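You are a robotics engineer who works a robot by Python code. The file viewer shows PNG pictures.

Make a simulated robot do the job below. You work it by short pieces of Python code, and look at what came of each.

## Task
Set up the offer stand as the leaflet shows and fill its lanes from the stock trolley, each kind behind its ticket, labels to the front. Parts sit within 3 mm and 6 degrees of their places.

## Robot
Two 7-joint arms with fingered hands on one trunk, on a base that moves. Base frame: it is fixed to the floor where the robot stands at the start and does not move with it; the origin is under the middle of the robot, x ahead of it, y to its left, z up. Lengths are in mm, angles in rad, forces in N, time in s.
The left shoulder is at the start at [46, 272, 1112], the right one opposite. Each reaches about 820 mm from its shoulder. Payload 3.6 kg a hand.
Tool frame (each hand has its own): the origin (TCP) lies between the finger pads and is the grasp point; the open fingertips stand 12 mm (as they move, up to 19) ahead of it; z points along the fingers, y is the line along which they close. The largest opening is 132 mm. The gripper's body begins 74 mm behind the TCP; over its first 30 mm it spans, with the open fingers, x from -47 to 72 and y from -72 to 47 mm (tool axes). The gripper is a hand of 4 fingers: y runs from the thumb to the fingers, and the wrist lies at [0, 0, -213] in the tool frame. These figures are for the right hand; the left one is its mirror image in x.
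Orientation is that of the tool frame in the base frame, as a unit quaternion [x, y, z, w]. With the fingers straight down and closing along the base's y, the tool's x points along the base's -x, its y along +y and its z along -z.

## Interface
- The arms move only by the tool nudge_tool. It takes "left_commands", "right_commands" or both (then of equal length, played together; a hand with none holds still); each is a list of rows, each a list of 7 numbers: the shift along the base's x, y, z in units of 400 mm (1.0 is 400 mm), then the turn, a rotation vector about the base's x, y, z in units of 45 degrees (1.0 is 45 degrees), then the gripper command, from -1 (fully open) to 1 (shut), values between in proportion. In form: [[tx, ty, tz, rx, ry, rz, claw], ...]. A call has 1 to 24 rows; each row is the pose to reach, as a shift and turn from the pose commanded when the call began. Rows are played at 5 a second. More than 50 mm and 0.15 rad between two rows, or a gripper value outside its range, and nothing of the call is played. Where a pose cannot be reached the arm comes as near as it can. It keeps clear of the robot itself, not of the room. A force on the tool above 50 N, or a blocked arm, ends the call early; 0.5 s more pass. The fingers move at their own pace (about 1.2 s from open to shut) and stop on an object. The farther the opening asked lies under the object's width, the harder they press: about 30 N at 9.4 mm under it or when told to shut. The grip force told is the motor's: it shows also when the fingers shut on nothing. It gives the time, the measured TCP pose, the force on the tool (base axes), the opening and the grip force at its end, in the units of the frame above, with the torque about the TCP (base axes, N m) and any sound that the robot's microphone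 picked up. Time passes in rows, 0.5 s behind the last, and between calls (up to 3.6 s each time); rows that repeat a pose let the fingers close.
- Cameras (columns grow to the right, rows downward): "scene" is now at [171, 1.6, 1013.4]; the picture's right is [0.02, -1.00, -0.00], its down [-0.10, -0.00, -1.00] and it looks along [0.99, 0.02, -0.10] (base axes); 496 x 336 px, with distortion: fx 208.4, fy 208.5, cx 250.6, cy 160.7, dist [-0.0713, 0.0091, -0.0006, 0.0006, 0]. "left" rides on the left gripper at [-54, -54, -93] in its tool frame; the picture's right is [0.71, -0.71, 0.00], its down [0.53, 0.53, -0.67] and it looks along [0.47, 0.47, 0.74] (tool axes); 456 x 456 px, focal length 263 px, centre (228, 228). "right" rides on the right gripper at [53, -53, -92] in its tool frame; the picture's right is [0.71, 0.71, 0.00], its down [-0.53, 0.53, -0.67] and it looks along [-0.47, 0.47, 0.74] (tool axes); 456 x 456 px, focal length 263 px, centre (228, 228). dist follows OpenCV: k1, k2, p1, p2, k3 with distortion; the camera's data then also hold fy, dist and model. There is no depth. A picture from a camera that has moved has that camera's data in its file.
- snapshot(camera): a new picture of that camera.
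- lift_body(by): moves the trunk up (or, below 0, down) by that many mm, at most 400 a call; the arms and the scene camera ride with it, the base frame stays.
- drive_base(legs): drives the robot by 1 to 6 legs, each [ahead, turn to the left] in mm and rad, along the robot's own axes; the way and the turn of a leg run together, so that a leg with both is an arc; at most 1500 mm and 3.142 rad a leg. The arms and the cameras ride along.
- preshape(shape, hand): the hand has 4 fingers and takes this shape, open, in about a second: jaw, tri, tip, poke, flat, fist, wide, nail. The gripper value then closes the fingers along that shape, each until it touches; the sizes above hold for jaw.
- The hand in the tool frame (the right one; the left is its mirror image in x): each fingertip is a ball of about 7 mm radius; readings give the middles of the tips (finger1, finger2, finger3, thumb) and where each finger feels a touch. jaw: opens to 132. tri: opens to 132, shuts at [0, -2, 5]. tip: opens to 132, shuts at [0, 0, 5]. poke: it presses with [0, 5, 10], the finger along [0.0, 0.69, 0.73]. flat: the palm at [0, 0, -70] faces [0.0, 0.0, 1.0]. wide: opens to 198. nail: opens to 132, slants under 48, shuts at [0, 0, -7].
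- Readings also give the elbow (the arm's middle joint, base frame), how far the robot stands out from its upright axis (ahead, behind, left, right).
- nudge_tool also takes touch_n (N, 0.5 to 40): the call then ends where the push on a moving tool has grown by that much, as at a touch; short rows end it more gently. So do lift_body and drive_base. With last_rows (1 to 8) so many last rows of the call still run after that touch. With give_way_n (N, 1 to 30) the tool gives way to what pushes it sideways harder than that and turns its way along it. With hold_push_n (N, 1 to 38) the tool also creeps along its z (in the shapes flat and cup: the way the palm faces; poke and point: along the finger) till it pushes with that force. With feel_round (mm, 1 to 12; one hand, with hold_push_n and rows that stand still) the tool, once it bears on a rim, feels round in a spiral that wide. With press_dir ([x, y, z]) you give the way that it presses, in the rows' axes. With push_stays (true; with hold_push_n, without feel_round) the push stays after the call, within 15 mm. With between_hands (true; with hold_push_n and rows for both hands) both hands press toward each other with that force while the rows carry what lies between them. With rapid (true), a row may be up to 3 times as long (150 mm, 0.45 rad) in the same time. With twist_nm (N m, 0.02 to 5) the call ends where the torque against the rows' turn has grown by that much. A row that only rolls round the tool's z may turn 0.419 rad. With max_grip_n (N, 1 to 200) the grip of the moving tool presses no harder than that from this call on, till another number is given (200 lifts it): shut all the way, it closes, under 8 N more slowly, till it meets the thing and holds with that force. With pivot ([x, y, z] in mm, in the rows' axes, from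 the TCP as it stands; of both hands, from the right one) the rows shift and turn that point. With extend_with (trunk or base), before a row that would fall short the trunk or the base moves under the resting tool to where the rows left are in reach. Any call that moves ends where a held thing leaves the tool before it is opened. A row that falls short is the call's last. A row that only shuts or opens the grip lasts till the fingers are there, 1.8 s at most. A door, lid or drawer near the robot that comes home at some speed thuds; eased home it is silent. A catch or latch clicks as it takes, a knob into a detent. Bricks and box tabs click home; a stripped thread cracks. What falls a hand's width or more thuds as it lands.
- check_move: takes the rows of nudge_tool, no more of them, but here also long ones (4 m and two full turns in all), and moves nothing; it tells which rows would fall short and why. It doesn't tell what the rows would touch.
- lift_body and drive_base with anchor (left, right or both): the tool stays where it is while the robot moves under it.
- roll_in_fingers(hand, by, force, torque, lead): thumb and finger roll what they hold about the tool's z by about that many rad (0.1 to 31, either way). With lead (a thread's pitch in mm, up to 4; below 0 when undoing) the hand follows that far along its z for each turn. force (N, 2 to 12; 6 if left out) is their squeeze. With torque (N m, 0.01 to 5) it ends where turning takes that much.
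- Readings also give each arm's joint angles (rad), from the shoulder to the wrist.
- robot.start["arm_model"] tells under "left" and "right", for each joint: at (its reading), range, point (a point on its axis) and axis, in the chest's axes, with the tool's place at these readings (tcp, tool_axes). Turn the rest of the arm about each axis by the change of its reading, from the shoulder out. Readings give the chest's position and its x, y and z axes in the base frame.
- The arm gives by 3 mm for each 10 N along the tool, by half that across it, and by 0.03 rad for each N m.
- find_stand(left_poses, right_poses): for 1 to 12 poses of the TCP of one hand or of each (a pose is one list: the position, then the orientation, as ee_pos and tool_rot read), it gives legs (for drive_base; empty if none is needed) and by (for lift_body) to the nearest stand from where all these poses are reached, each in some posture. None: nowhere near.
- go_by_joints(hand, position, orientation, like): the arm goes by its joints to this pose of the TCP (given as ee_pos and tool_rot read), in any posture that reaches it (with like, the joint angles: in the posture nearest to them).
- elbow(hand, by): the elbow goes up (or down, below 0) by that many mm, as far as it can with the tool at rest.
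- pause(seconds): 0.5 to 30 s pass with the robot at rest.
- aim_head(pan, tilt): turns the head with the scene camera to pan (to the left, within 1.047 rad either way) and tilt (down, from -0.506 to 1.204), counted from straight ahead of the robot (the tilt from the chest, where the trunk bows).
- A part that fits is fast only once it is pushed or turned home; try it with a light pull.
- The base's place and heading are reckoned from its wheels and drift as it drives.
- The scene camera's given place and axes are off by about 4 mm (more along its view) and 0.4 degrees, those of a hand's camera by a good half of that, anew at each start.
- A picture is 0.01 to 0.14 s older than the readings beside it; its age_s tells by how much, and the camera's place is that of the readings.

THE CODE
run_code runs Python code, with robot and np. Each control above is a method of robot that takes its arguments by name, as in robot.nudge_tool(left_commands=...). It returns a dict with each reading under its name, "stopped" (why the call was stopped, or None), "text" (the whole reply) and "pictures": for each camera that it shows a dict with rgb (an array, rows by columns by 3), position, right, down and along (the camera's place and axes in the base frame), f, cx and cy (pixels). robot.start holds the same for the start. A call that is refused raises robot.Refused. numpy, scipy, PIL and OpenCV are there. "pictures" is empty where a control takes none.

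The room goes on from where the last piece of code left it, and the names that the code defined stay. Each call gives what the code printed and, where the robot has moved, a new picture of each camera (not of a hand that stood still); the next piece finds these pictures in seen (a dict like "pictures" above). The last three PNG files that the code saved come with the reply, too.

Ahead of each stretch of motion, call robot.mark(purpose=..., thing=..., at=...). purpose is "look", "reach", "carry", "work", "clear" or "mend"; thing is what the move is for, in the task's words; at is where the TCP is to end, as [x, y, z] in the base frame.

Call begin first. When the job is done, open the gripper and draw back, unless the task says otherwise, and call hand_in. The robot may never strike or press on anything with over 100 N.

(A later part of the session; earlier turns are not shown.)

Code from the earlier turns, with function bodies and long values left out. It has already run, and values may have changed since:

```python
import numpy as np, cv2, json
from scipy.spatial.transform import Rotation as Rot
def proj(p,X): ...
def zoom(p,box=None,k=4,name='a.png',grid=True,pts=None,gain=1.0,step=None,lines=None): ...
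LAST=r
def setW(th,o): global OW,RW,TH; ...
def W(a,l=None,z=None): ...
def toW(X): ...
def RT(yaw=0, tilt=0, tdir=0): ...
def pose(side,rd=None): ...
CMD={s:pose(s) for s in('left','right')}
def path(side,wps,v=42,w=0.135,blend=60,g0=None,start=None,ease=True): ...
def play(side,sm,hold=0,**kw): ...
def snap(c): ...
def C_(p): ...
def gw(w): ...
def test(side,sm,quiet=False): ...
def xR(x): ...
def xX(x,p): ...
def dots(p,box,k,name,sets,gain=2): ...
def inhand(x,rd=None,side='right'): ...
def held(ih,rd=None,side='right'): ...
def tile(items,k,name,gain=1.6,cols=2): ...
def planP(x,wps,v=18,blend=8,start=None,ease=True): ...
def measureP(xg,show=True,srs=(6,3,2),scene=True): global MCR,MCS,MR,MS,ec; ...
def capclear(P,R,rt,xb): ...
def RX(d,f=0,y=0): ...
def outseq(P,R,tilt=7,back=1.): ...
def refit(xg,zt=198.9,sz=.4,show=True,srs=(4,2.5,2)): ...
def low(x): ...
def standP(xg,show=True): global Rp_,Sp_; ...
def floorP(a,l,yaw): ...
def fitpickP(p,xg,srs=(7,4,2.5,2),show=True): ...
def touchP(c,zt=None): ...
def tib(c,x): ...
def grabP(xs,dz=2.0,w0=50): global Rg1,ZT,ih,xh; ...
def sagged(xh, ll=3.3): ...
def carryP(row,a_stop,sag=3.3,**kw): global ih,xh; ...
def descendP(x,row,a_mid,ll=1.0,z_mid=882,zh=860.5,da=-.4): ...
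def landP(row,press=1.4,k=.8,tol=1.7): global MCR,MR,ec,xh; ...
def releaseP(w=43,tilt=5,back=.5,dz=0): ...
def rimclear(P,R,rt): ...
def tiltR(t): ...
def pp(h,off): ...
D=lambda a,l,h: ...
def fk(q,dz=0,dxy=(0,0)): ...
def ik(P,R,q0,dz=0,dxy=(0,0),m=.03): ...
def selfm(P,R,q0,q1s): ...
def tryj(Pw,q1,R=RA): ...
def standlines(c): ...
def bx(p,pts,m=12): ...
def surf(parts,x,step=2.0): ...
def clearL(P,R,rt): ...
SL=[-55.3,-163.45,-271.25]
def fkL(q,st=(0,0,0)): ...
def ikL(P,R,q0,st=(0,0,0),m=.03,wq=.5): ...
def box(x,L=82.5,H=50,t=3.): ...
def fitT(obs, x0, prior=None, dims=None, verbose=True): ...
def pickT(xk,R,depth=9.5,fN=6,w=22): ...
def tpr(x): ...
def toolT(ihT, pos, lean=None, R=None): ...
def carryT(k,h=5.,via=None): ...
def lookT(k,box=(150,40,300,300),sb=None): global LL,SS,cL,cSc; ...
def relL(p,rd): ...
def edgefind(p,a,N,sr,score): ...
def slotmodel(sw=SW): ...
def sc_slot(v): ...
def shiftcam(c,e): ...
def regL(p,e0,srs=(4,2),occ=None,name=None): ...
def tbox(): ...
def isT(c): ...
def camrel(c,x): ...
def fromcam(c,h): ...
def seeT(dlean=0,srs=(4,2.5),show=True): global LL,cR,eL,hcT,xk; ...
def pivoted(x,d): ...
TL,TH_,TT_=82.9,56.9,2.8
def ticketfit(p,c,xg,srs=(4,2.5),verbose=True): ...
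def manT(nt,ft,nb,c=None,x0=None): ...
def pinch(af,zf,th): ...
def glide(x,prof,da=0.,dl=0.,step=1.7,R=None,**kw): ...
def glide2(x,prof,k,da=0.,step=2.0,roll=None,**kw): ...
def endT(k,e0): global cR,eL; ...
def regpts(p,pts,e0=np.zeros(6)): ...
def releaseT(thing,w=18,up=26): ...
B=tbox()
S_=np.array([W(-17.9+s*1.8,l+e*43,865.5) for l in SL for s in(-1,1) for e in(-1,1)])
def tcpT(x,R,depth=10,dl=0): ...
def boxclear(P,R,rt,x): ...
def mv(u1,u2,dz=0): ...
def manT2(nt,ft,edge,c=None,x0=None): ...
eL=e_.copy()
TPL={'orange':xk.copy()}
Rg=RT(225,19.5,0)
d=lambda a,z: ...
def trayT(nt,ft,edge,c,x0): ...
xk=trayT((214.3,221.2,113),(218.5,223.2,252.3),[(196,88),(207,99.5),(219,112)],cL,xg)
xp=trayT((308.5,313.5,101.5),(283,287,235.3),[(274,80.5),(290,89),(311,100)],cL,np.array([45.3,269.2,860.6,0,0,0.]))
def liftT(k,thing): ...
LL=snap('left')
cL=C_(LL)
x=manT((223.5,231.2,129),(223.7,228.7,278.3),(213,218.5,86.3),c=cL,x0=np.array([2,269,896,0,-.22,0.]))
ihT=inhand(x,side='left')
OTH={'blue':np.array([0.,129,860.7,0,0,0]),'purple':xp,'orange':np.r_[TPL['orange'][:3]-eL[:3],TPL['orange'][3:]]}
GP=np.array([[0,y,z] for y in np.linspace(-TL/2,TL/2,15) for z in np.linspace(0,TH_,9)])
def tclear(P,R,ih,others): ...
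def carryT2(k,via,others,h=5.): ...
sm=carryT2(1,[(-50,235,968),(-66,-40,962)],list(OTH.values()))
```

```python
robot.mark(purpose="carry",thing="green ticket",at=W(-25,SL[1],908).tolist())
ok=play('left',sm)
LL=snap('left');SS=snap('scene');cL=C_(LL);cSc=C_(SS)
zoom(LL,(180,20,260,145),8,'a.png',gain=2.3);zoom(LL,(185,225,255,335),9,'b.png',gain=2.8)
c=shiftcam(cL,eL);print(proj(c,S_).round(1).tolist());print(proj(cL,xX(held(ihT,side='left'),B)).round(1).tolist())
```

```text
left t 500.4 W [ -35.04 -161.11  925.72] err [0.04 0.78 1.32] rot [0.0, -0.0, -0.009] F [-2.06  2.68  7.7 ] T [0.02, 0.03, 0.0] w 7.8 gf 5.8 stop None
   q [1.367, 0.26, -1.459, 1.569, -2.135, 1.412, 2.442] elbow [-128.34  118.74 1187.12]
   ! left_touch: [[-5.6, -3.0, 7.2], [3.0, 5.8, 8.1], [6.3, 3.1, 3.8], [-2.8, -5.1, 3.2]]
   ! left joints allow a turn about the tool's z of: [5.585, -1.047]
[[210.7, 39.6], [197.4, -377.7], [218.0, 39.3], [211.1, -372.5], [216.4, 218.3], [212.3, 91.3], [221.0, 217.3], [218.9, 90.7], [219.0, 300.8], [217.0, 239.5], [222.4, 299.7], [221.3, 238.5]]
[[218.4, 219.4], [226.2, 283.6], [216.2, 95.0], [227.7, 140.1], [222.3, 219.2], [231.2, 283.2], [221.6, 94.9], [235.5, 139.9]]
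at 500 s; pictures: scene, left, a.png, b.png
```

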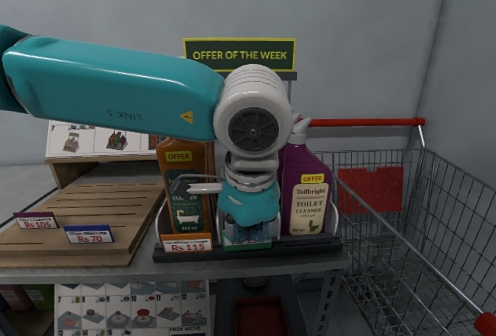

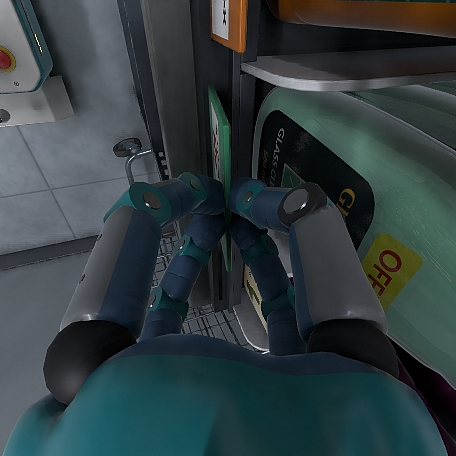

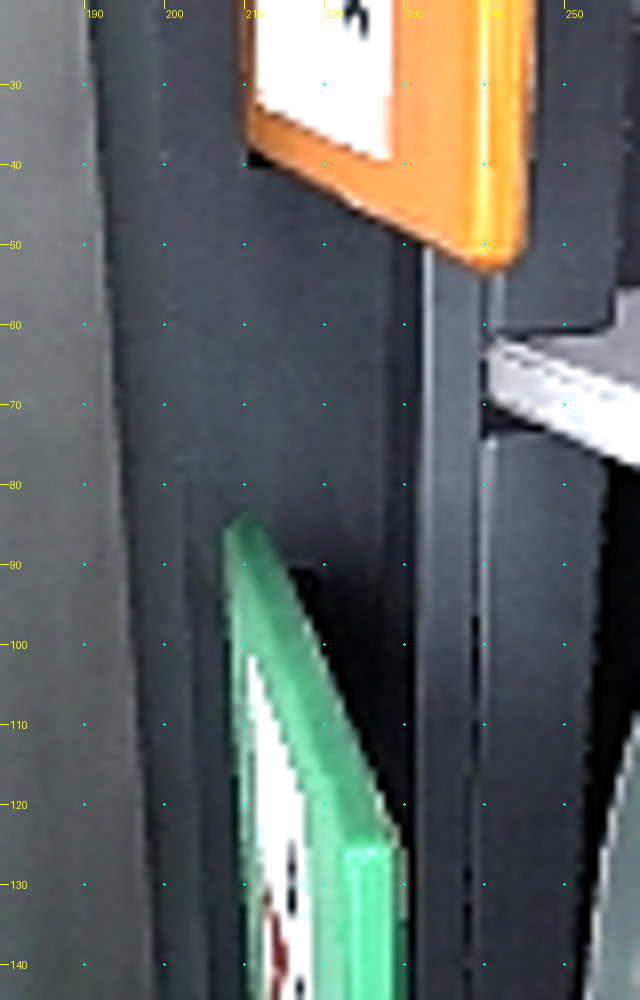

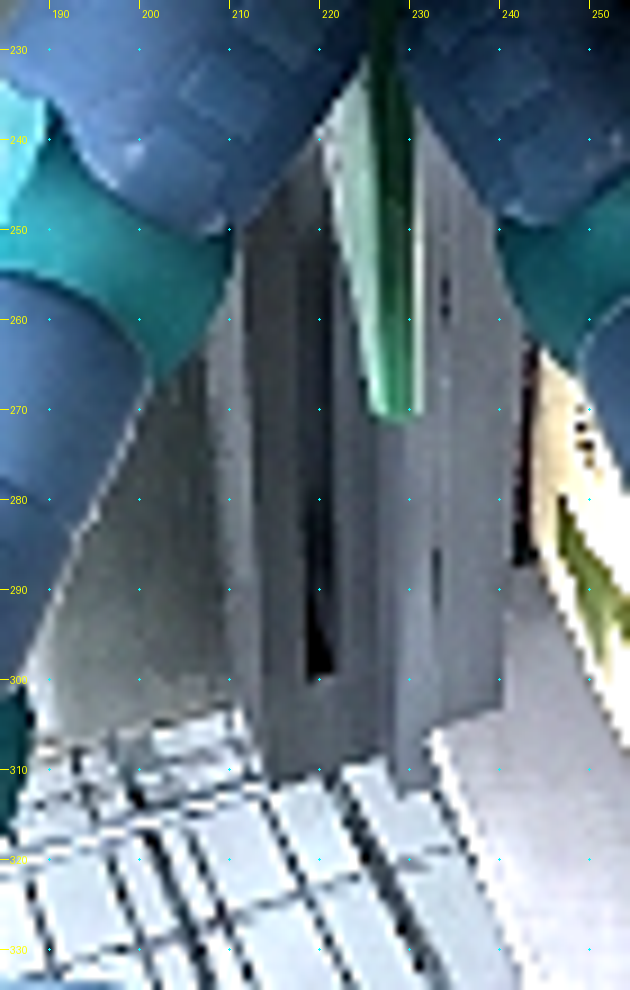

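```python
cR,e_=regpts(LL,[((-19.7,-98.3),(210.5,40)),((-16.1,-120.45),(219,90.5)),((-19.7,-314.25),(218.5,300.3)),((-16.1,-314.25),(221.7,299.7))],eL)
xk=manT((222.2,230,124),(226,231,271.3),(207.5,212.5,84),x0=np.array([-19,SL[1],866,0,-.22,0.]))
print(np.array([toW(p) for p in xX(xk,B)]).round(1))
xh=manT((222.2,230,124),(226,231,271.3),(207.5,212.5,84),c=cL,x0=xk)
ih2=inhand(xh,side='left');print('in hand before',ihT[0].round(1),'now',ih2[0].round(1))
P,R=pose('left');print('cam in tool',(R.T@(np.array(LL['position'])-P)).round(1),LL.get('age_s'))
print(LAST['text'])
u=proj(cSc,W(-17.9,SL[1],885)[None])[0].astype(int);zoom(SS,(u[0]-45,u[1]-35,u[0]+45,u[1]+30),10,'b.png',gain=2.2)
```

```text
regpts [ 4.12  0.44 -2.91  0.62 -0.31  5.08] [ 0.3 -0.3 -0.6  0.4  0.1  0.2  0.4 -0.6]
ticket [ -19.89 -158.44  865.2 ] rot(deg) [  0.11 -10.78   1.1 ] [] sd [0.28 0.28 0.41] [0.21 0.27 0.2 ] res [ 0.1  0.4 -0.1 -0.4  0.1  0.5 -0.1 -0.5 -0.3  0.2  0.3 -0.2]
[[ -20.5 -199.9  864.9]
 [ -31.1 -200.1  920.8]
 [ -22.1 -117.   864.9]
 [ -32.7 -117.2  920.8]
 [ -17.7 -199.9  865.5]
 [ -28.4 -200.1  921.4]
 [ -19.3 -117.   865.5]
 [ -29.9 -117.2  921.4]]
ticket [ -24.43 -159.18  868.15] rot(deg) [  0.05 -10.76   0.82] [] sd [0.28 0.28 0.41] [0.21 0.27 0.2 ] res [ 0.1  0.4 -0.1 -0.4  0.1  0.5 -0.1 -0.5 -0.3  0.2  0.3 -0.2]
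in hand before [-2.3  5.6 52.9] now [-7.8  5.4 57.8]
cam in tool [-54.4 -53.9 -92.6] 0.025
clock: 500.4
left_ee_pos: [765.4, -468.6, 922.5]
left_tool_rot: [0.959, -0.226, 0.144, -0.091]
left_contact_force: [-2.8, 1.9, 7.7]
left_ft_torque: [0.01, 0.04, 0.0]
left_grip_width: 7.8
left_grasp_force: 5.8
left_shape: jaw
left_fingertips: [[-9.5, -0.2, 3.2], [0.3, 9.2, 3.1], [8.8, 0.0, 4.6], [-0.2, -9.6, 5.4]]
left_touch: [[-5.6, -3.0, 7.2], [3.0, 5.8, 8.1], [6.3, 3.1, 3.8], [-2.8, -5.1, 3.2]]
left_joint angles: [1.367, 0.26, -1.459, 1.569, -2.135, 1.412, 2.442]
left_elbow: [588.8, -232.3, 1183.9]
right_ee_pos: [760.1, -796.9, 1125.8]
right_tool_rot: [0.147, 0.989, 0.003, 0.003]
right_contact_force: [-0.5, -1.3, 0.4]
right_ft_torque: [-0.03, 0.01, 0.01]
right_grip_width: 44.3
right_grasp_force: 0.0
right_shape: jaw
right_fingertips: [[28.5, 0.0, 5.3], [0.1, 27.9, 5.5], [-28.5, 0.6, 4.9], [-0.4, -27.6, 4.6]]
right_joint angles: [1.253, 1.581, -0.955, 2.258, 1.859, -1.604, 0.035]
right_elbow: [660.5, -1070.8, 1319.5]
left joints allow a turn about the tool's z of: [5.585, -1.047]
trunk travel left (down, up): [-515.0, 161.0]
robot x, y, heading: [341.5, -583.2, 0.32]
stands out: [469.0, 261.0, 348.0, 632.0]
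chest position: [340.0, -580.7, 1238.5]
chest axes: [[0.9507, 0.3099, -0.0078], [-0.3099, 0.9508, -0.0003], [0.0074, 0.0027, 1.0]]
head pan, tilt: [-0.082, 0.38]
at 500 s; pictures: b.png
```

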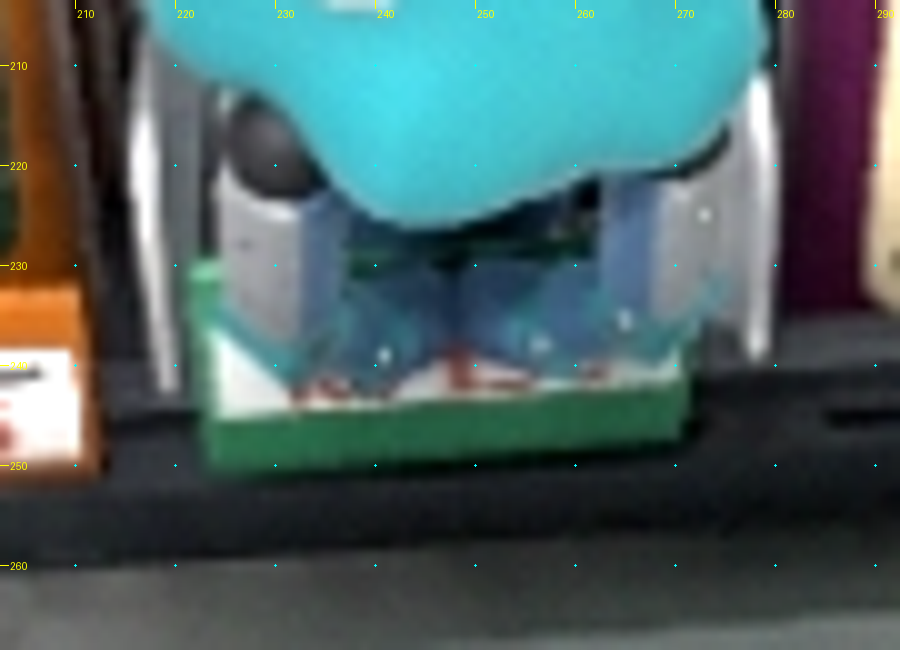

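```python
P,R=CMD['left'];dn=RW@np.array([.19,0,-.98])
robot.mark(purpose="mend",thing="green ticket",at=(P+dn*4).tolist())
ok=play('left',[(P+dn*s,R,1.) for s in(0,1.3,2.7,4.0)],max_grip_n=2,touch_n=6)
P,R=CMD['left']
ok=play('left',[(P,R,1.)]*2,max_grip_n=7)
LL=snap('left');cL=C_(LL);tile([(LL,(185,20,260,145)),(LL,(190,205,260,320))],8,'b.png',gain=2.4)
```

```text
left t 501.7 W [ -33.58 -163.39  920.02] err [ 0.73 -1.5  -0.46] rot [0.0, -0.0, -0.009] F [-1.11  0.16  2.2 ] T [0.02, -0.02, -0.02] w 8.4 gf 2.1 stop None
   q [1.36, 0.253, -1.466, 1.555, -2.142, 1.403, 2.438] elbow [-130.33  119.4  1182.22]
   ! left_touch: [[-6.5, -3.9, 4.8], [3.3, 6.0, 3.8], [5.8, 2.7, 3.8], [-3.5, -5.3, 4.5]]
   ! left joints allow a turn about the tool's z of: [5.585, -1.047]
left t 502.6 W [ -33.17 -162.15  921.02] err [ 1.14 -0.26  0.54] rot [0.002, 0.003, -0.006] F [-0.35 -0.1   1.8 ] T [-0.04, 0.01, -0.01] w 8.9 gf 4.7 stop None
   q [1.358, 0.253, -1.466, 1.555, -2.142, 1.403, 2.438] elbow [-132.13  114.63 1179.42]
   ! left_touch: [[-6.4, -3.9, 4.8], [3.1, 6.2, 5.8], [5.4, 2.0, 3.7], [-2.1, -4.5, 3.4]]
   ! left joints allow a turn about the tool's z of: [5.585, -1.047]
at 503 s; pictures: scene, left, t.png, b.png
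```

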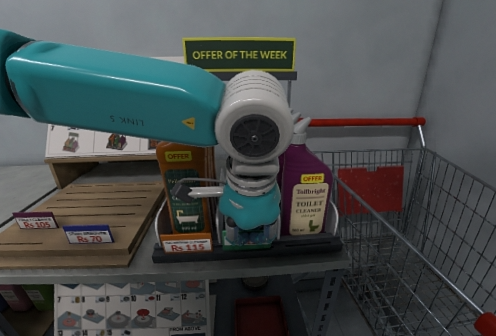

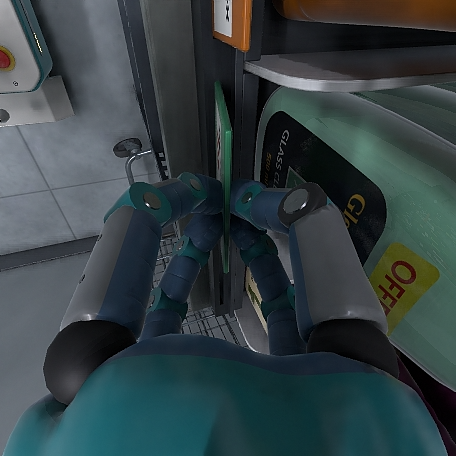

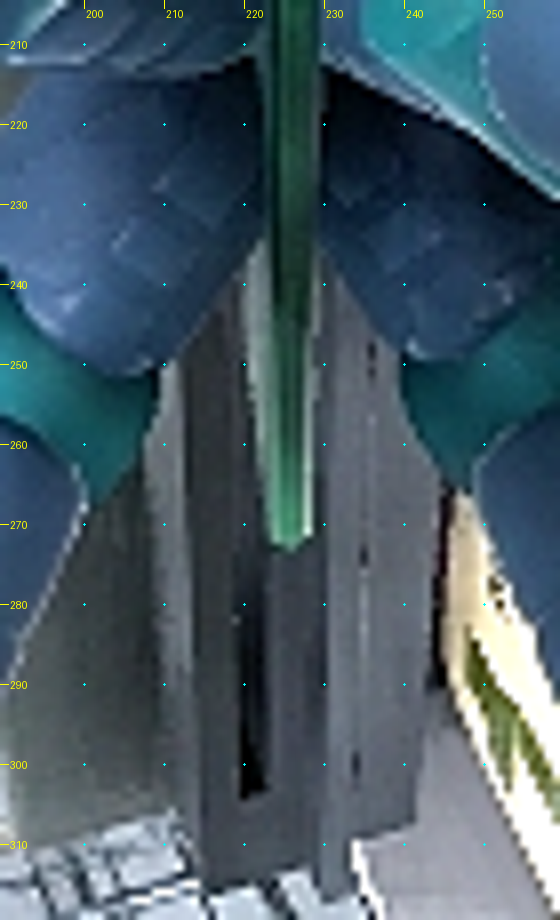

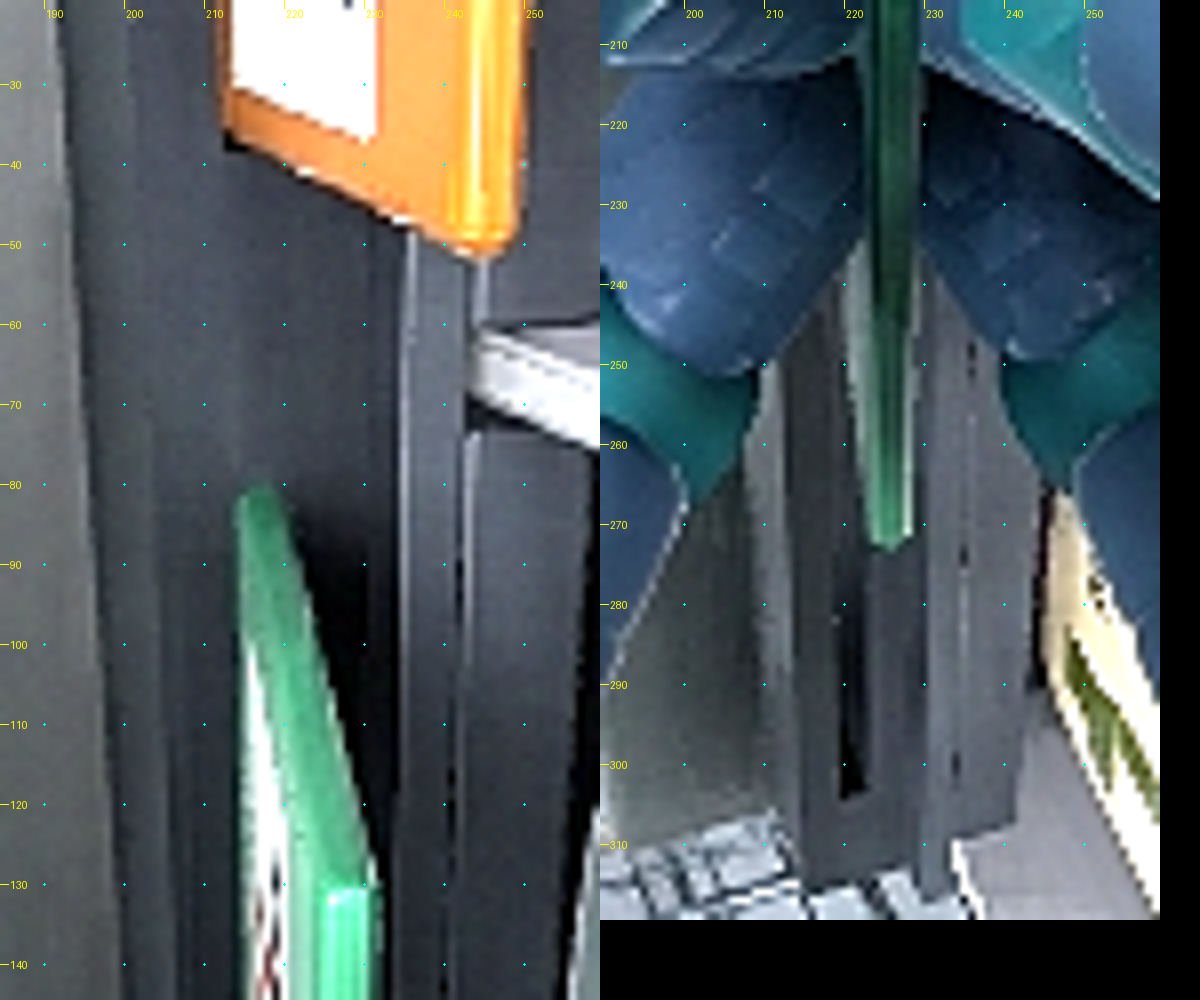

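```python
cR,e_=regpts(LL,[((-19.7,-98.3),(212.6,38.3)),((-19.7,-314.25),(219.5,304.5)),((-16.1,-314.25),(222.7,303.7))],e_)
xk=manT((224,232,129.7),(223.3,228.5,273),(214,219.7,80.3),x0=xk)
print(np.array([toW(p) for p in xX(xk,B)]).round(1))
def camtool(p):
    # tool pose from the picture's own camera pose
    Rc=np.c_[p['right'],p['down'],p['along']];u,_,vt=np.linalg.svd(Rc);Rc=u@vt
    Rt=np.c_[[.7071,-.7071,0],[.4714*1.118,.4714*1.118,-.6667],[.4714,.4714,.7454]]
    u,_,vt=np.linalg.svd(Rt);R=Rc@(u@vt).T;return np.array(p['position'])-R@np.array([-54.2,-53.9,-92.8]),R
P,R=camtool(LL);print(toW(P),toW(pose('left')[0]),Rot.from_matrix(R@pose('left')[1].T).as_rotvec().round(4))
xh=manT((224,232,129.7),(223.3,228.5,273),(214,219.7,80.3),c=cL,x0=xk);print((R.T@(W(xh[:3])-P)).round(1),(R.T@(xX(xh,[0,0,TH_])-P)).round(1))
dots(LL,(190,20,260,145),8,'a.png',[(proj(cR,xX(xk,B)),'cyan'),(proj(cR,S_),'yellow')],gain=3.2)
```

```text
regpts [ 3.32  1.97 -3.46  0.7  -0.21  3.11] [-0.   0.  -0.1  0.1  0.3 -0.4]
ticket [ -17.48 -156.81  862.97] rot(deg) [  2.99 -13.85   0.25] [] sd [0.27 0.27 0.4 ] [0.2  0.26 0.2 ] res [-0.1  0.2  0.1 -0.2  0.2  0.3 -0.2 -0.3  0.1  0.1 -0.1 -0.1]
[[ -18.4 -198.2  860.5]
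 [ -32.  -201.2  915.7]
 [ -19.3 -115.4  864.8]
 [ -32.9 -118.4  919.9]
 [ -15.7 -198.2  861.2]
 [ -29.3 -201.2  916.4]
 [ -16.6 -115.4  865.4]
 [ -30.2 -118.4  920.6]]
[ -33.49 -163.46  920.12] [ -33.17 -162.15  921.02] [-0. -0. -0.]
ticket [ -21.06 -159.01  866.47] rot(deg) [  2.93 -13.85   0.08] [] sd [0.27 0.27 0.4 ] [0.2  0.26 0.2 ] res [-0.1  0.2  0.1 -0.2  0.2  0.3 -0.2 -0.3  0.1  0.1 -0.1 -0.1]
[-7.4  1.3 54.7] [-1.5 -0.7 -1.8]
at 503 s; pictures: a.png
```

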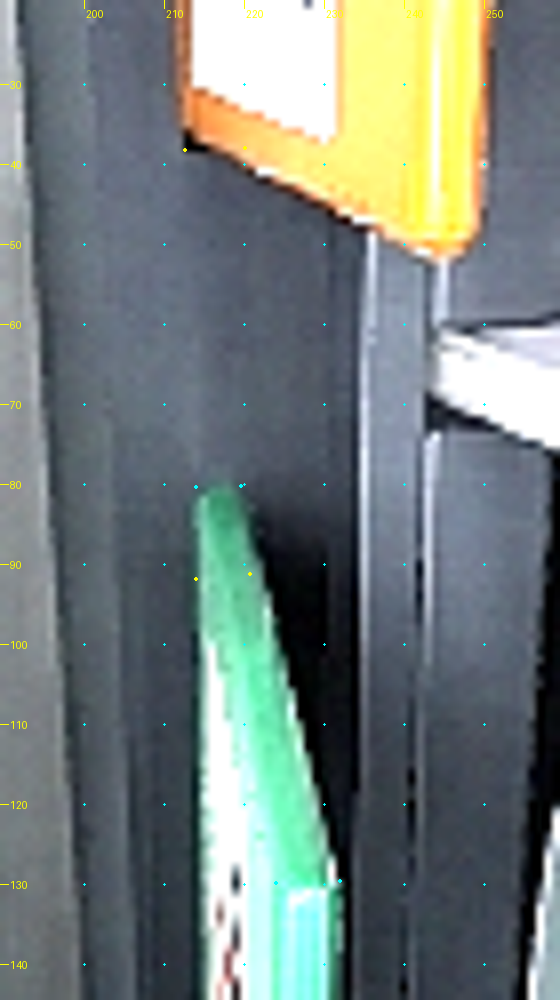

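```python
Pc,Rc=CMD['left'];Pm,Rm=camtool(LL)
piv=xX(xh,[0,-TL/2,0])
def mv(u1,u2):
    dR=RX(-3.0*u2);sh=RW@np.array([2.2*u1+1.6*u2,-7.0*u1,0.9*min(1,u1*2)-.4*u2])
    return (Pc+(piv+dR@(Pm-piv)-Pm)+sh,dR@Rc,1.)
sm=[mv(u,0) for u in(.2,.5,.8,1)]+[mv(1,u) for u in(.33,.67,1)]
print([toW(p).round(1).tolist() for p,_,_ in sm])
robot.mark(purpose="carry",thing="green ticket",at=W(-24,SL[1],907).tolist())
ok=play('left',sm,touch_n=3.5)
LL=snap('left');cL=C_(LL);tile([(LL,(185,20,260,145)),(LL,(190,205,260,320))],8,'b.png',gain=2.4)
```

```text
[[-33.9, -163.3, 920.8], [-33.2, -165.4, 921.4], [-32.6, -167.5, 921.4], [-32.1, -168.9, 921.4], [-31.6, -167.9, 920.6], [-31.0, -167.0, 919.8], [-30.5, -166.0, 919.0]]
left t 504.5 W [ -31.07 -167.27  918.42] err [-0.56 -1.25 -0.55] rot [-0.001, -0.002, -0.006] F [-2.31 -0.6   1.9 ] T [0.09, 0.08, -0.05] w 8.7 gf 6.4 stop None
   q [1.339, 0.269, -1.452, 1.566, -2.162, 1.36, 2.447] elbow [-130.63  127.09 1179.32]
   ! left_touch: [[-7.5, -4.2, 8.1], [3.7, 6.9, 8.9], [5.3, 1.5, 3.1], [-2.7, -6.4, 4.0]]
   ! left joints allow a turn about the tool's z of: [5.585, -1.047]
at 504 s; pictures: scene, left, t.png, b.png
```

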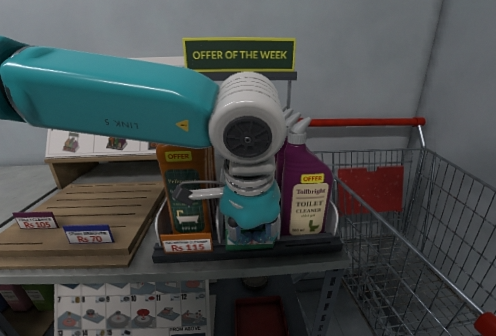

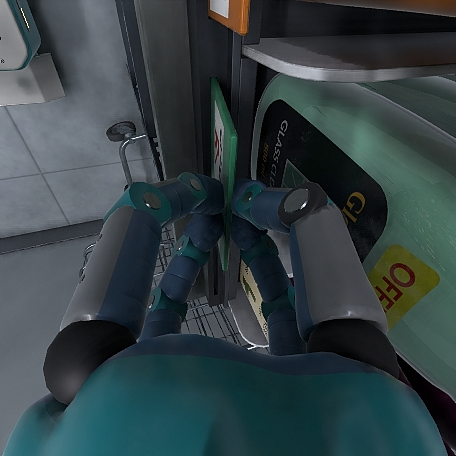

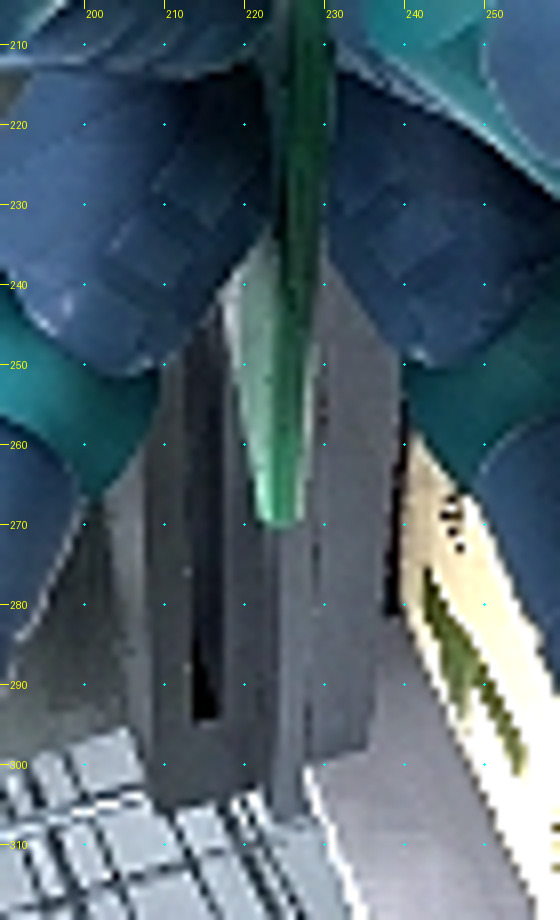

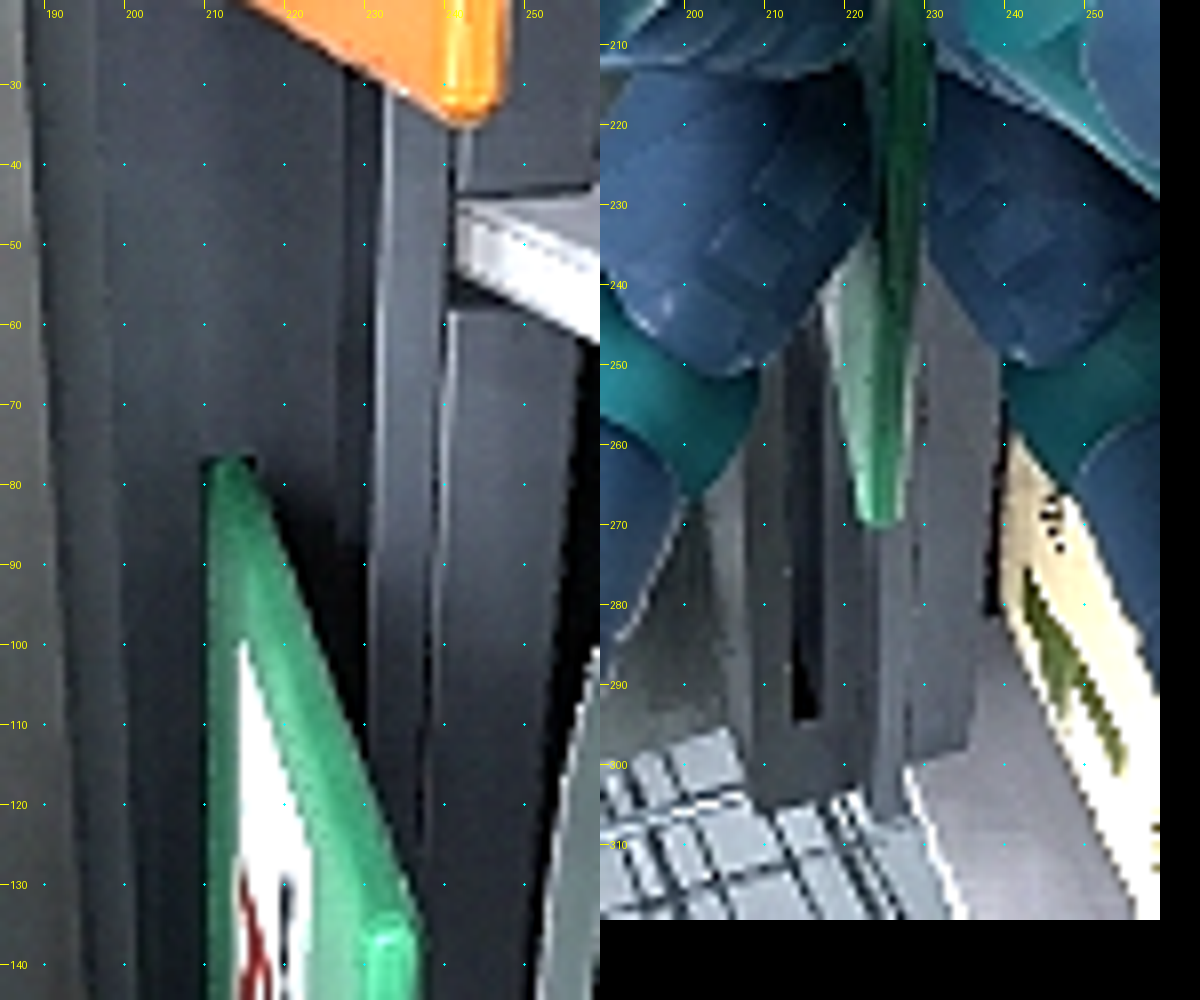

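```python
cR,e_=regpts(LL,[((-19.7,-120.45),(209.8,76.5)),((-16.1,-120.45),(216.7,76.2)),((-19.7,-314.25),(213.5,294.5)),((-16.1,-314.25),(216.7,294.2))],e_)
xk=manT((229.5,237.3,133.5),(221.7,227,270.3),(210.8,216,76.8),x0=xk)
print(np.array([toW(p) for p in xX(xk,B)]).round(1))
SS=snap('scene');cSc=C_(SS);u=proj(cSc,W(-17.9,SL[1],885)[None])[0].astype(int);dots(SS,(u[0]-45,u[1]-35,u[0]+45,u[1]+30),10,'b.png',[(proj(cSc,xX(xk,B)),'cyan'),(proj(cSc,S_),'yellow')],gain=2.4)
dots(LL,(198,64,234,100),24,'a.png',[(proj(cR,xX(xk,B)),'cyan'),(proj(cR,S_),'yellow')],gain=4)
```

```text
regpts [ 3.17  0.9  -2.66  0.45 -0.2   4.37] [-0.3  0.2  0.2 -0.2 -0.1  0.6  0.4 -0.8]
ticket [ -17.3  -162.56  861.53] rot(deg) [  2.79 -10.39  -0.38] [] sd [0.27 0.28 0.39] [0.19 0.26 0.2 ] res [-0.2  0.2  0.2 -0.2  0.4  0.4 -0.4 -0.4 -0.4  0.   0.4 -0. ]
[[ -18.8 -203.9  859.2]
 [ -29.  -206.7  915.1]
 [ -18.6 -121.1  863.3]
 [ -28.9 -123.9  919.2]
 [ -16.  -204.   859.8]
 [ -26.3 -206.7  915.7]
 [ -15.8 -121.2  863.8]
 [ -26.1 -123.9  919.7]]
at 504 s; pictures: b.png, a.png
```

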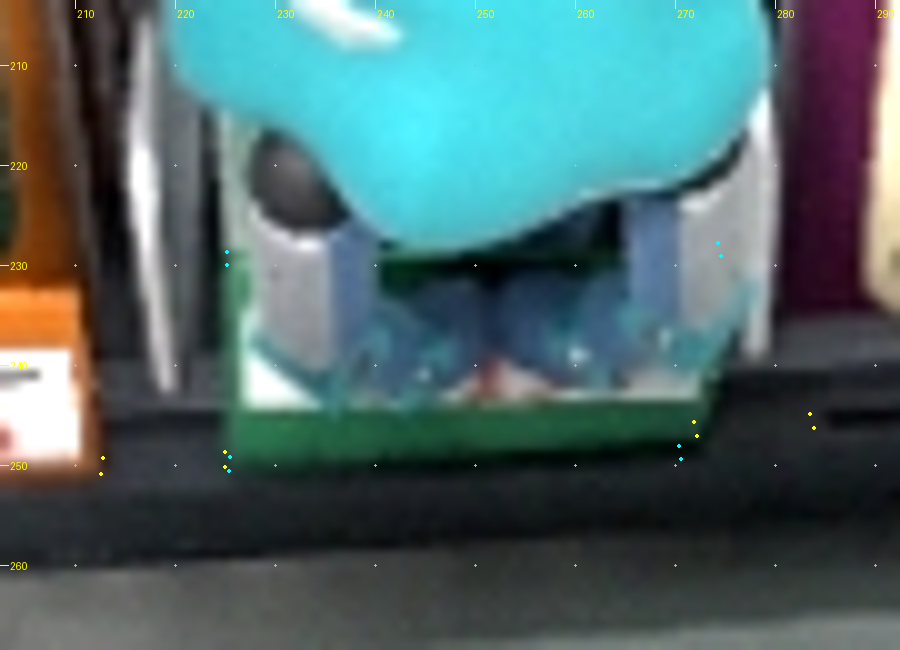

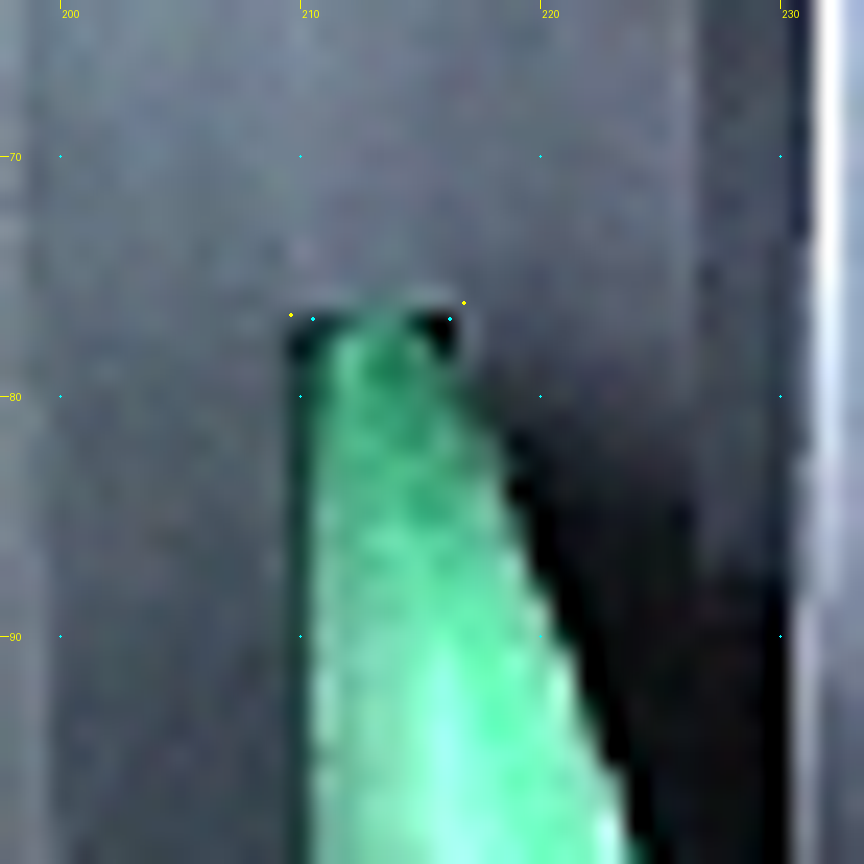

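```python
P,R=camtool(LL);dlt=pinch(-17.9,852,.8)-pinch(xk[0],xk[2],-np.degrees(xk[4]));print(dlt,clearL(P+RW@(e_[:3]+dlt),R,13.3),clearL(P+RW@(e_[:3]+dlt),R,18.5))
ok=glide2(xk,[(-17.7,858,4.8),(-17.85,854.5,2.2),(-17.9,850,.8)],1,roll=2.0,touch_n=4)
LL=snap('left');cL=C_(LL);tile([(LL,(185,20,260,145)),(LL,(190,205,260,320))],8,'b.png',gain=2.4)
```

```text
[ 7.37  0.   -8.75] (3.9, 14.7) (1.3, 14.7)
left t 506.5 W [ -26.37 -164.83  909.82] err [0. 0. 0.] rot [0.0, 0.0, 0.0] F [-2.65 -1.33  2.9 ] T [0.02, 0.15, -0.09] w 8.7 gf 7.3 stop stopped in row 7 (left hand): the force on the tool changed by as much as was asked; the commanded pose now lies on the row's line, as far along as the tool got
   q [1.311, 0.288, -1.449, 1.559, -2.176, 1.309, 2.429] elbow [-129.09  134.27 1172.22]
   ! left_touch: [[-7.1, -3.4, 10.4], [4.1, 7.9, 9.7], [5.8, 2.9, 3.7], [-2.4, -5.7, 4.7]]
   ! left joints allow a turn about the tool's z of: [5.585, -1.047]
   ! stopped in row 7 (left hand): the force on the tool changed by as much as was asked; the commanded pose now lies on the row's line, as far along as the tool got
at 506 s; pictures: scene, left, t.png, b.png
```

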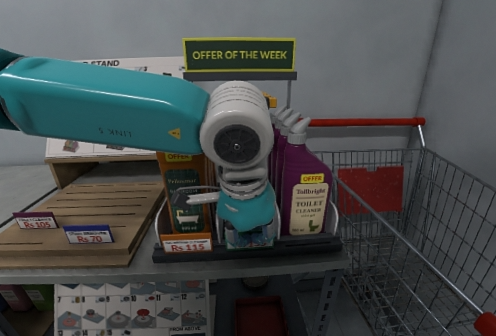

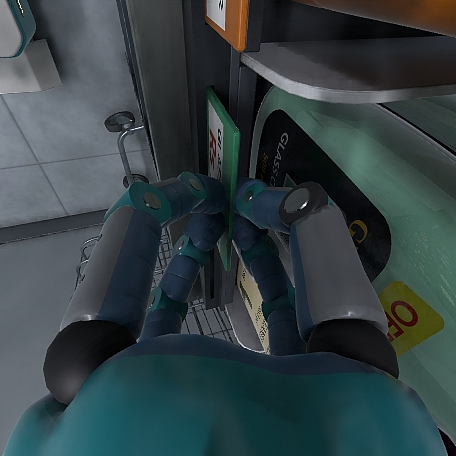

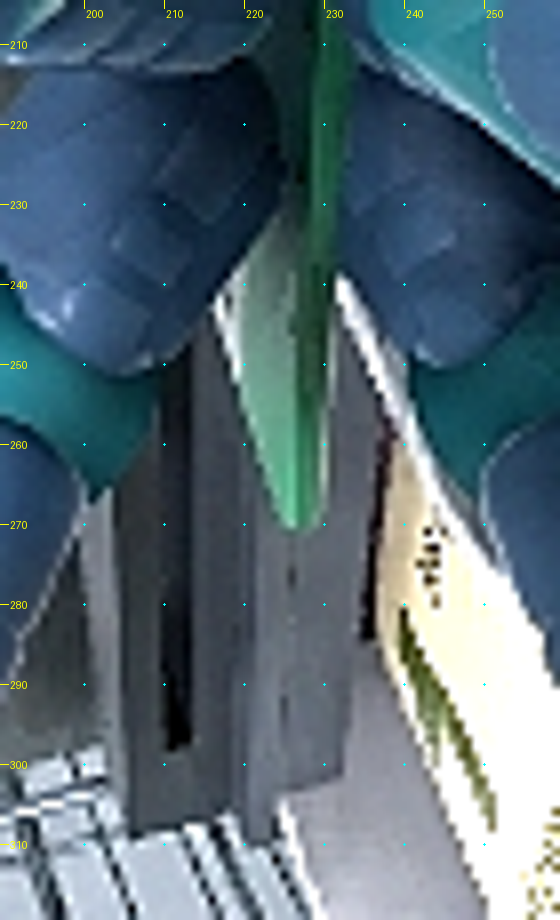

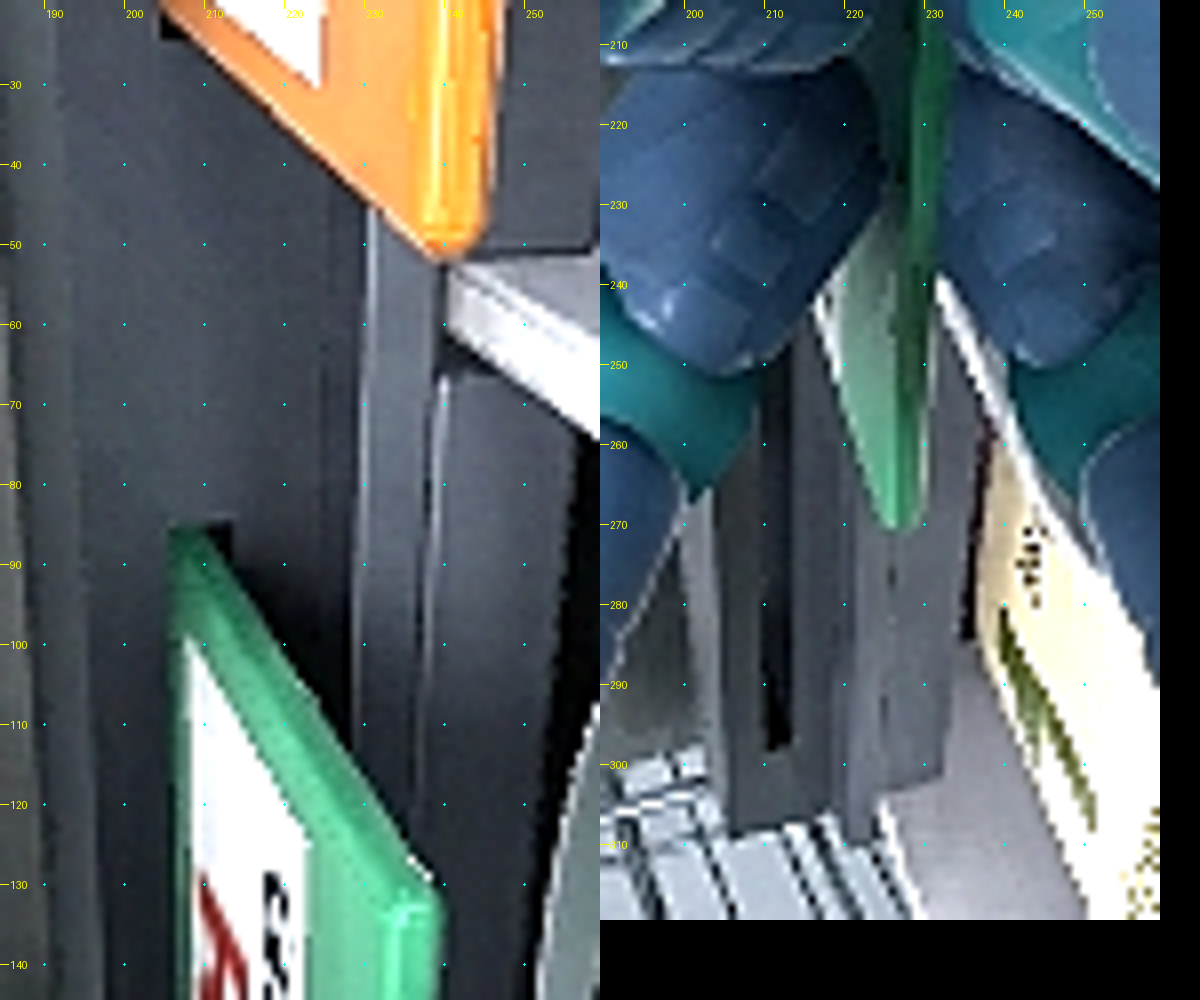

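```python
cR,e_=regpts(LL,[((-19.7,-98.3),(204.6,24.3)),((-16.1,-120.45),(213.5,84.6)),((-19.7,-314.25),(210,298.3)),((-16.1,-314.25),(213.3,297.8))],e_)
def manT2(nt,ft,edge,c=None,x0=None,sr=.05):
    c=cR if c is None else c
    ob=[(c,'p',(-1,1,1),(nt[0],nt[2]),.6),(c,'p',(1,1,1),(nt[1],nt[2]),.6),(c,'p',(-1,-1,1),(ft[0],ft[2]),.6),(c,'p',(1,-1,1),(ft[1],ft[2]),.6),(c,'l',[(1,1,0),(1,1,1)],np.array(edge),.6)]
    return fitT(ob,x0,prior=lambda x:[(x[0]+17.9)/.5,x[3]/sr])
xk=manT2((232,240,131.3),(224.2,229.5,270.8),[(210.5,86),(220,100.5),(232,120)],x0=np.array([-17.9,SL[1],853,0,0,0.]))
print(np.array([toW(p) for p in xX(xk,B)]).round(1))
P,R=camtool(LL);print(toW(P),[clearL(P+RW@(e_[:3]+[da,0,dz]),R,18.2) for da,dz in((0,0),(-1,0),(-1,10),(-3,27))])
SS=snap('scene');cSc=C_(SS);u=proj(cSc,W(-17.9,SL[1],885)[None])[0].astype(int);dots(SS,(u[0]-55,u[1]-35,u[0]+45,u[1]+30),10,'b.png',[(proj(cSc,xX(xk,B)),'cyan'),(proj(cSc,S_),'yellow')],gain=2.4)
```

```text
regpts [ 3.96  1.88 -3.68  1.43 -0.25  2.09] [ 0.1 -0.4 -0.1  0.6 -0.2  0.2  0.2 -0.8]
ticket [ -17.87 -162.93  852.79] rot(deg) [-0.47 -3.58 -0.18] [] sd [0.49 0.98 0.7 ] [0.5  0.36 0.29] res [-0.   0.7 -0.4 -0.4  0.4  0.8 -0.5 -0.8 -0.1 -0.2  0.8  0.   0.1]
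[[ -19.4 -204.4  853. ]
 [ -23.  -203.9  909.8]
 [ -19.1 -121.5  852.4]
 [ -22.7 -121.   909.2]
 [ -16.6 -204.4  853.2]
 [ -20.2 -203.9  910. ]
 [ -16.3 -121.5  852.5]
 [ -19.9 -121.   909.3]]
[ -26.18 -165.84  912.14] [(4.0, 16.1), (4.9, 17.1), (5.1, 17.8), (7.8, 21.1)]
at 506 s; pictures: b.png
```

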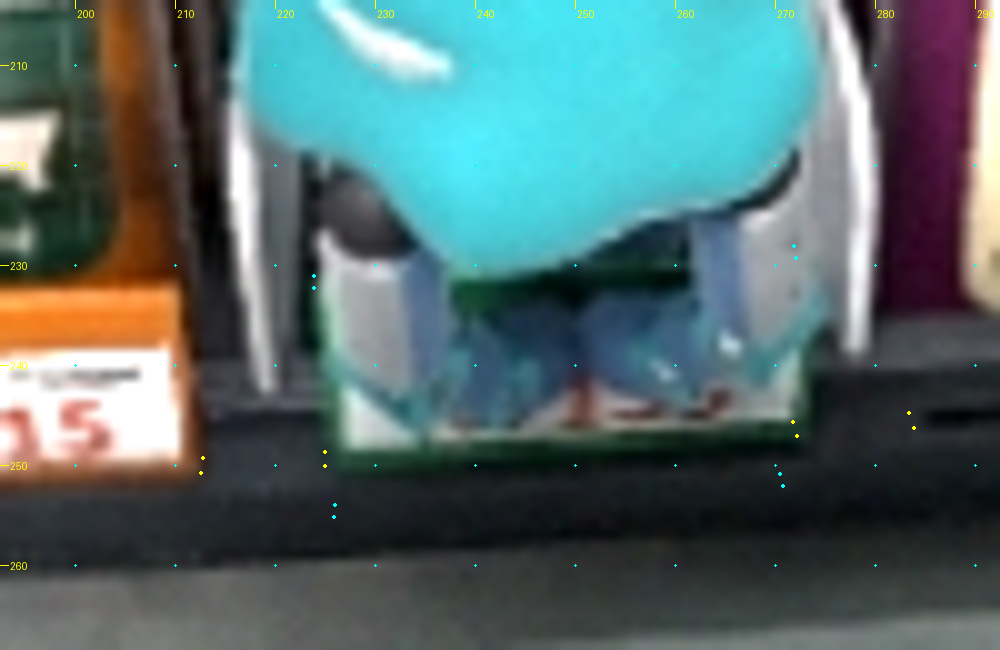

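```python
TPL['green']=xk.copy();eL=e_.copy()
Rg=RT(225,19.5,0);Pg=tcpT(xp,Rg,10.5);Ppre=Pg+[0,0,26];print(toW(Pg))
P,R=CMD['left'];d=lambda a,z:P+RW@np.array([a,0,z]);g=gw(23)
smR=[(d(0,0),R,g)]*2+[(d(0,3),R,g),(d(-.3,12),R,g),(d(-2,27),R,g)]
smG=path('left',[(W(-42,-100,956),R,g),(W(-36,100,960),Rg,g),(W(15,225,956),Rg,g),(Ppre,Rg,g)],v=[32,42,40,24],blend=[35,50,30],start=smR[-1][:2],g0=g)
OTH['green']=np.r_[xk[:3]-eL[:3],xk[3:]]
print([toW(p).round().tolist() for p,_,_ in smG]);print([min(clearL(p+RW@eL[:3],r,18.5)) for p,r,_ in smG]);print([min(boxclear(p,r,18.5,o) for o in OTH.values()) for p,r,_ in smG]);t=test('left',smR+smG)
if t.startswith('every'):
    robot.mark(purpose="clear",thing="green ticket",at=smR[-1][0].tolist())
    ok=play('left',smR[:2])
    free=ok and 'left_touch' not in LAST['text'] and LAST['left_grip_width']>20
    print('free',free)
    if free: ok=play('left',smR[2:])
    L2=snap('left');tile([(L2,(180,5,255,130)),(L2,(190,205,260,320))],8,'b.png',gain=2.4)
```

```text
[ 43.58 269.14 911.5 ]
[[-31.0, -150.0, 941.0], [-37.0, -121.0, 949.0], [-41.0, -88.0, 955.0], [-40.0, -48.0, 957.0], [-39.0, -7.0, 958.0], [-38.0, 33.0, 959.0], [-36.0, 74.0, 959.0], [-28.0, 113.0, 959.0], [-16.0, 150.0, 958.0], [-1.0, 185.0, 957.0], [14.0, 221.0, 954.0], [26.0, 242.0, 949.0], [38.0, 260.0, 941.0], [44.0, 269.0, 938.0]]
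[9.0, 15.8, 18.5, 17.9, 17.9, 34.0, 65.2, 98.2, 131.1, 164.2, 196.1, 215.6, 233.4, 242.4]
[18.2, 29.6, 34.5, 36.4, 37.4, 48.7, 40.2, 37.5, 34.5, 26.6, 34.0, 25.5, 16.4, 9.5]
19 rows: every row is in reach
left t 508.2 W [ -25.2  -164.8   909.42] err [ 1.17  0.03 -0.4 ] rot [0.0, -0.0, -0.002] F [0.51 0.25 1.1 ] T [-0.02, -0.03, -0.02] w 23.4 gf 0.0 stop None
   q [1.311, 0.288, -1.449, 1.557, -2.176, 1.309, 2.429] elbow [-131.12  137.36 1172.42]
   ! left joints allow a turn about the tool's z of: [5.585, -1.047]
free True
left t 509.2 W [ -27.29 -163.16  937.82] err [1.08 1.67 1.  ] rot [0.008, -0.005, 0.002] F [-0.51  0.06 -0.6 ] T [0.0, 0.04, 0.01] w 23.4 gf 0.1 stop None
   q [1.349, 0.307, -1.417, 1.604, -2.145, 1.361, 2.438] elbow [-127.61  133.04 1187.72]
   ! left joints allow a turn about the tool's z of: [5.585, -1.047]
at 509 s; pictures: scene, left, t.png, b.png
```

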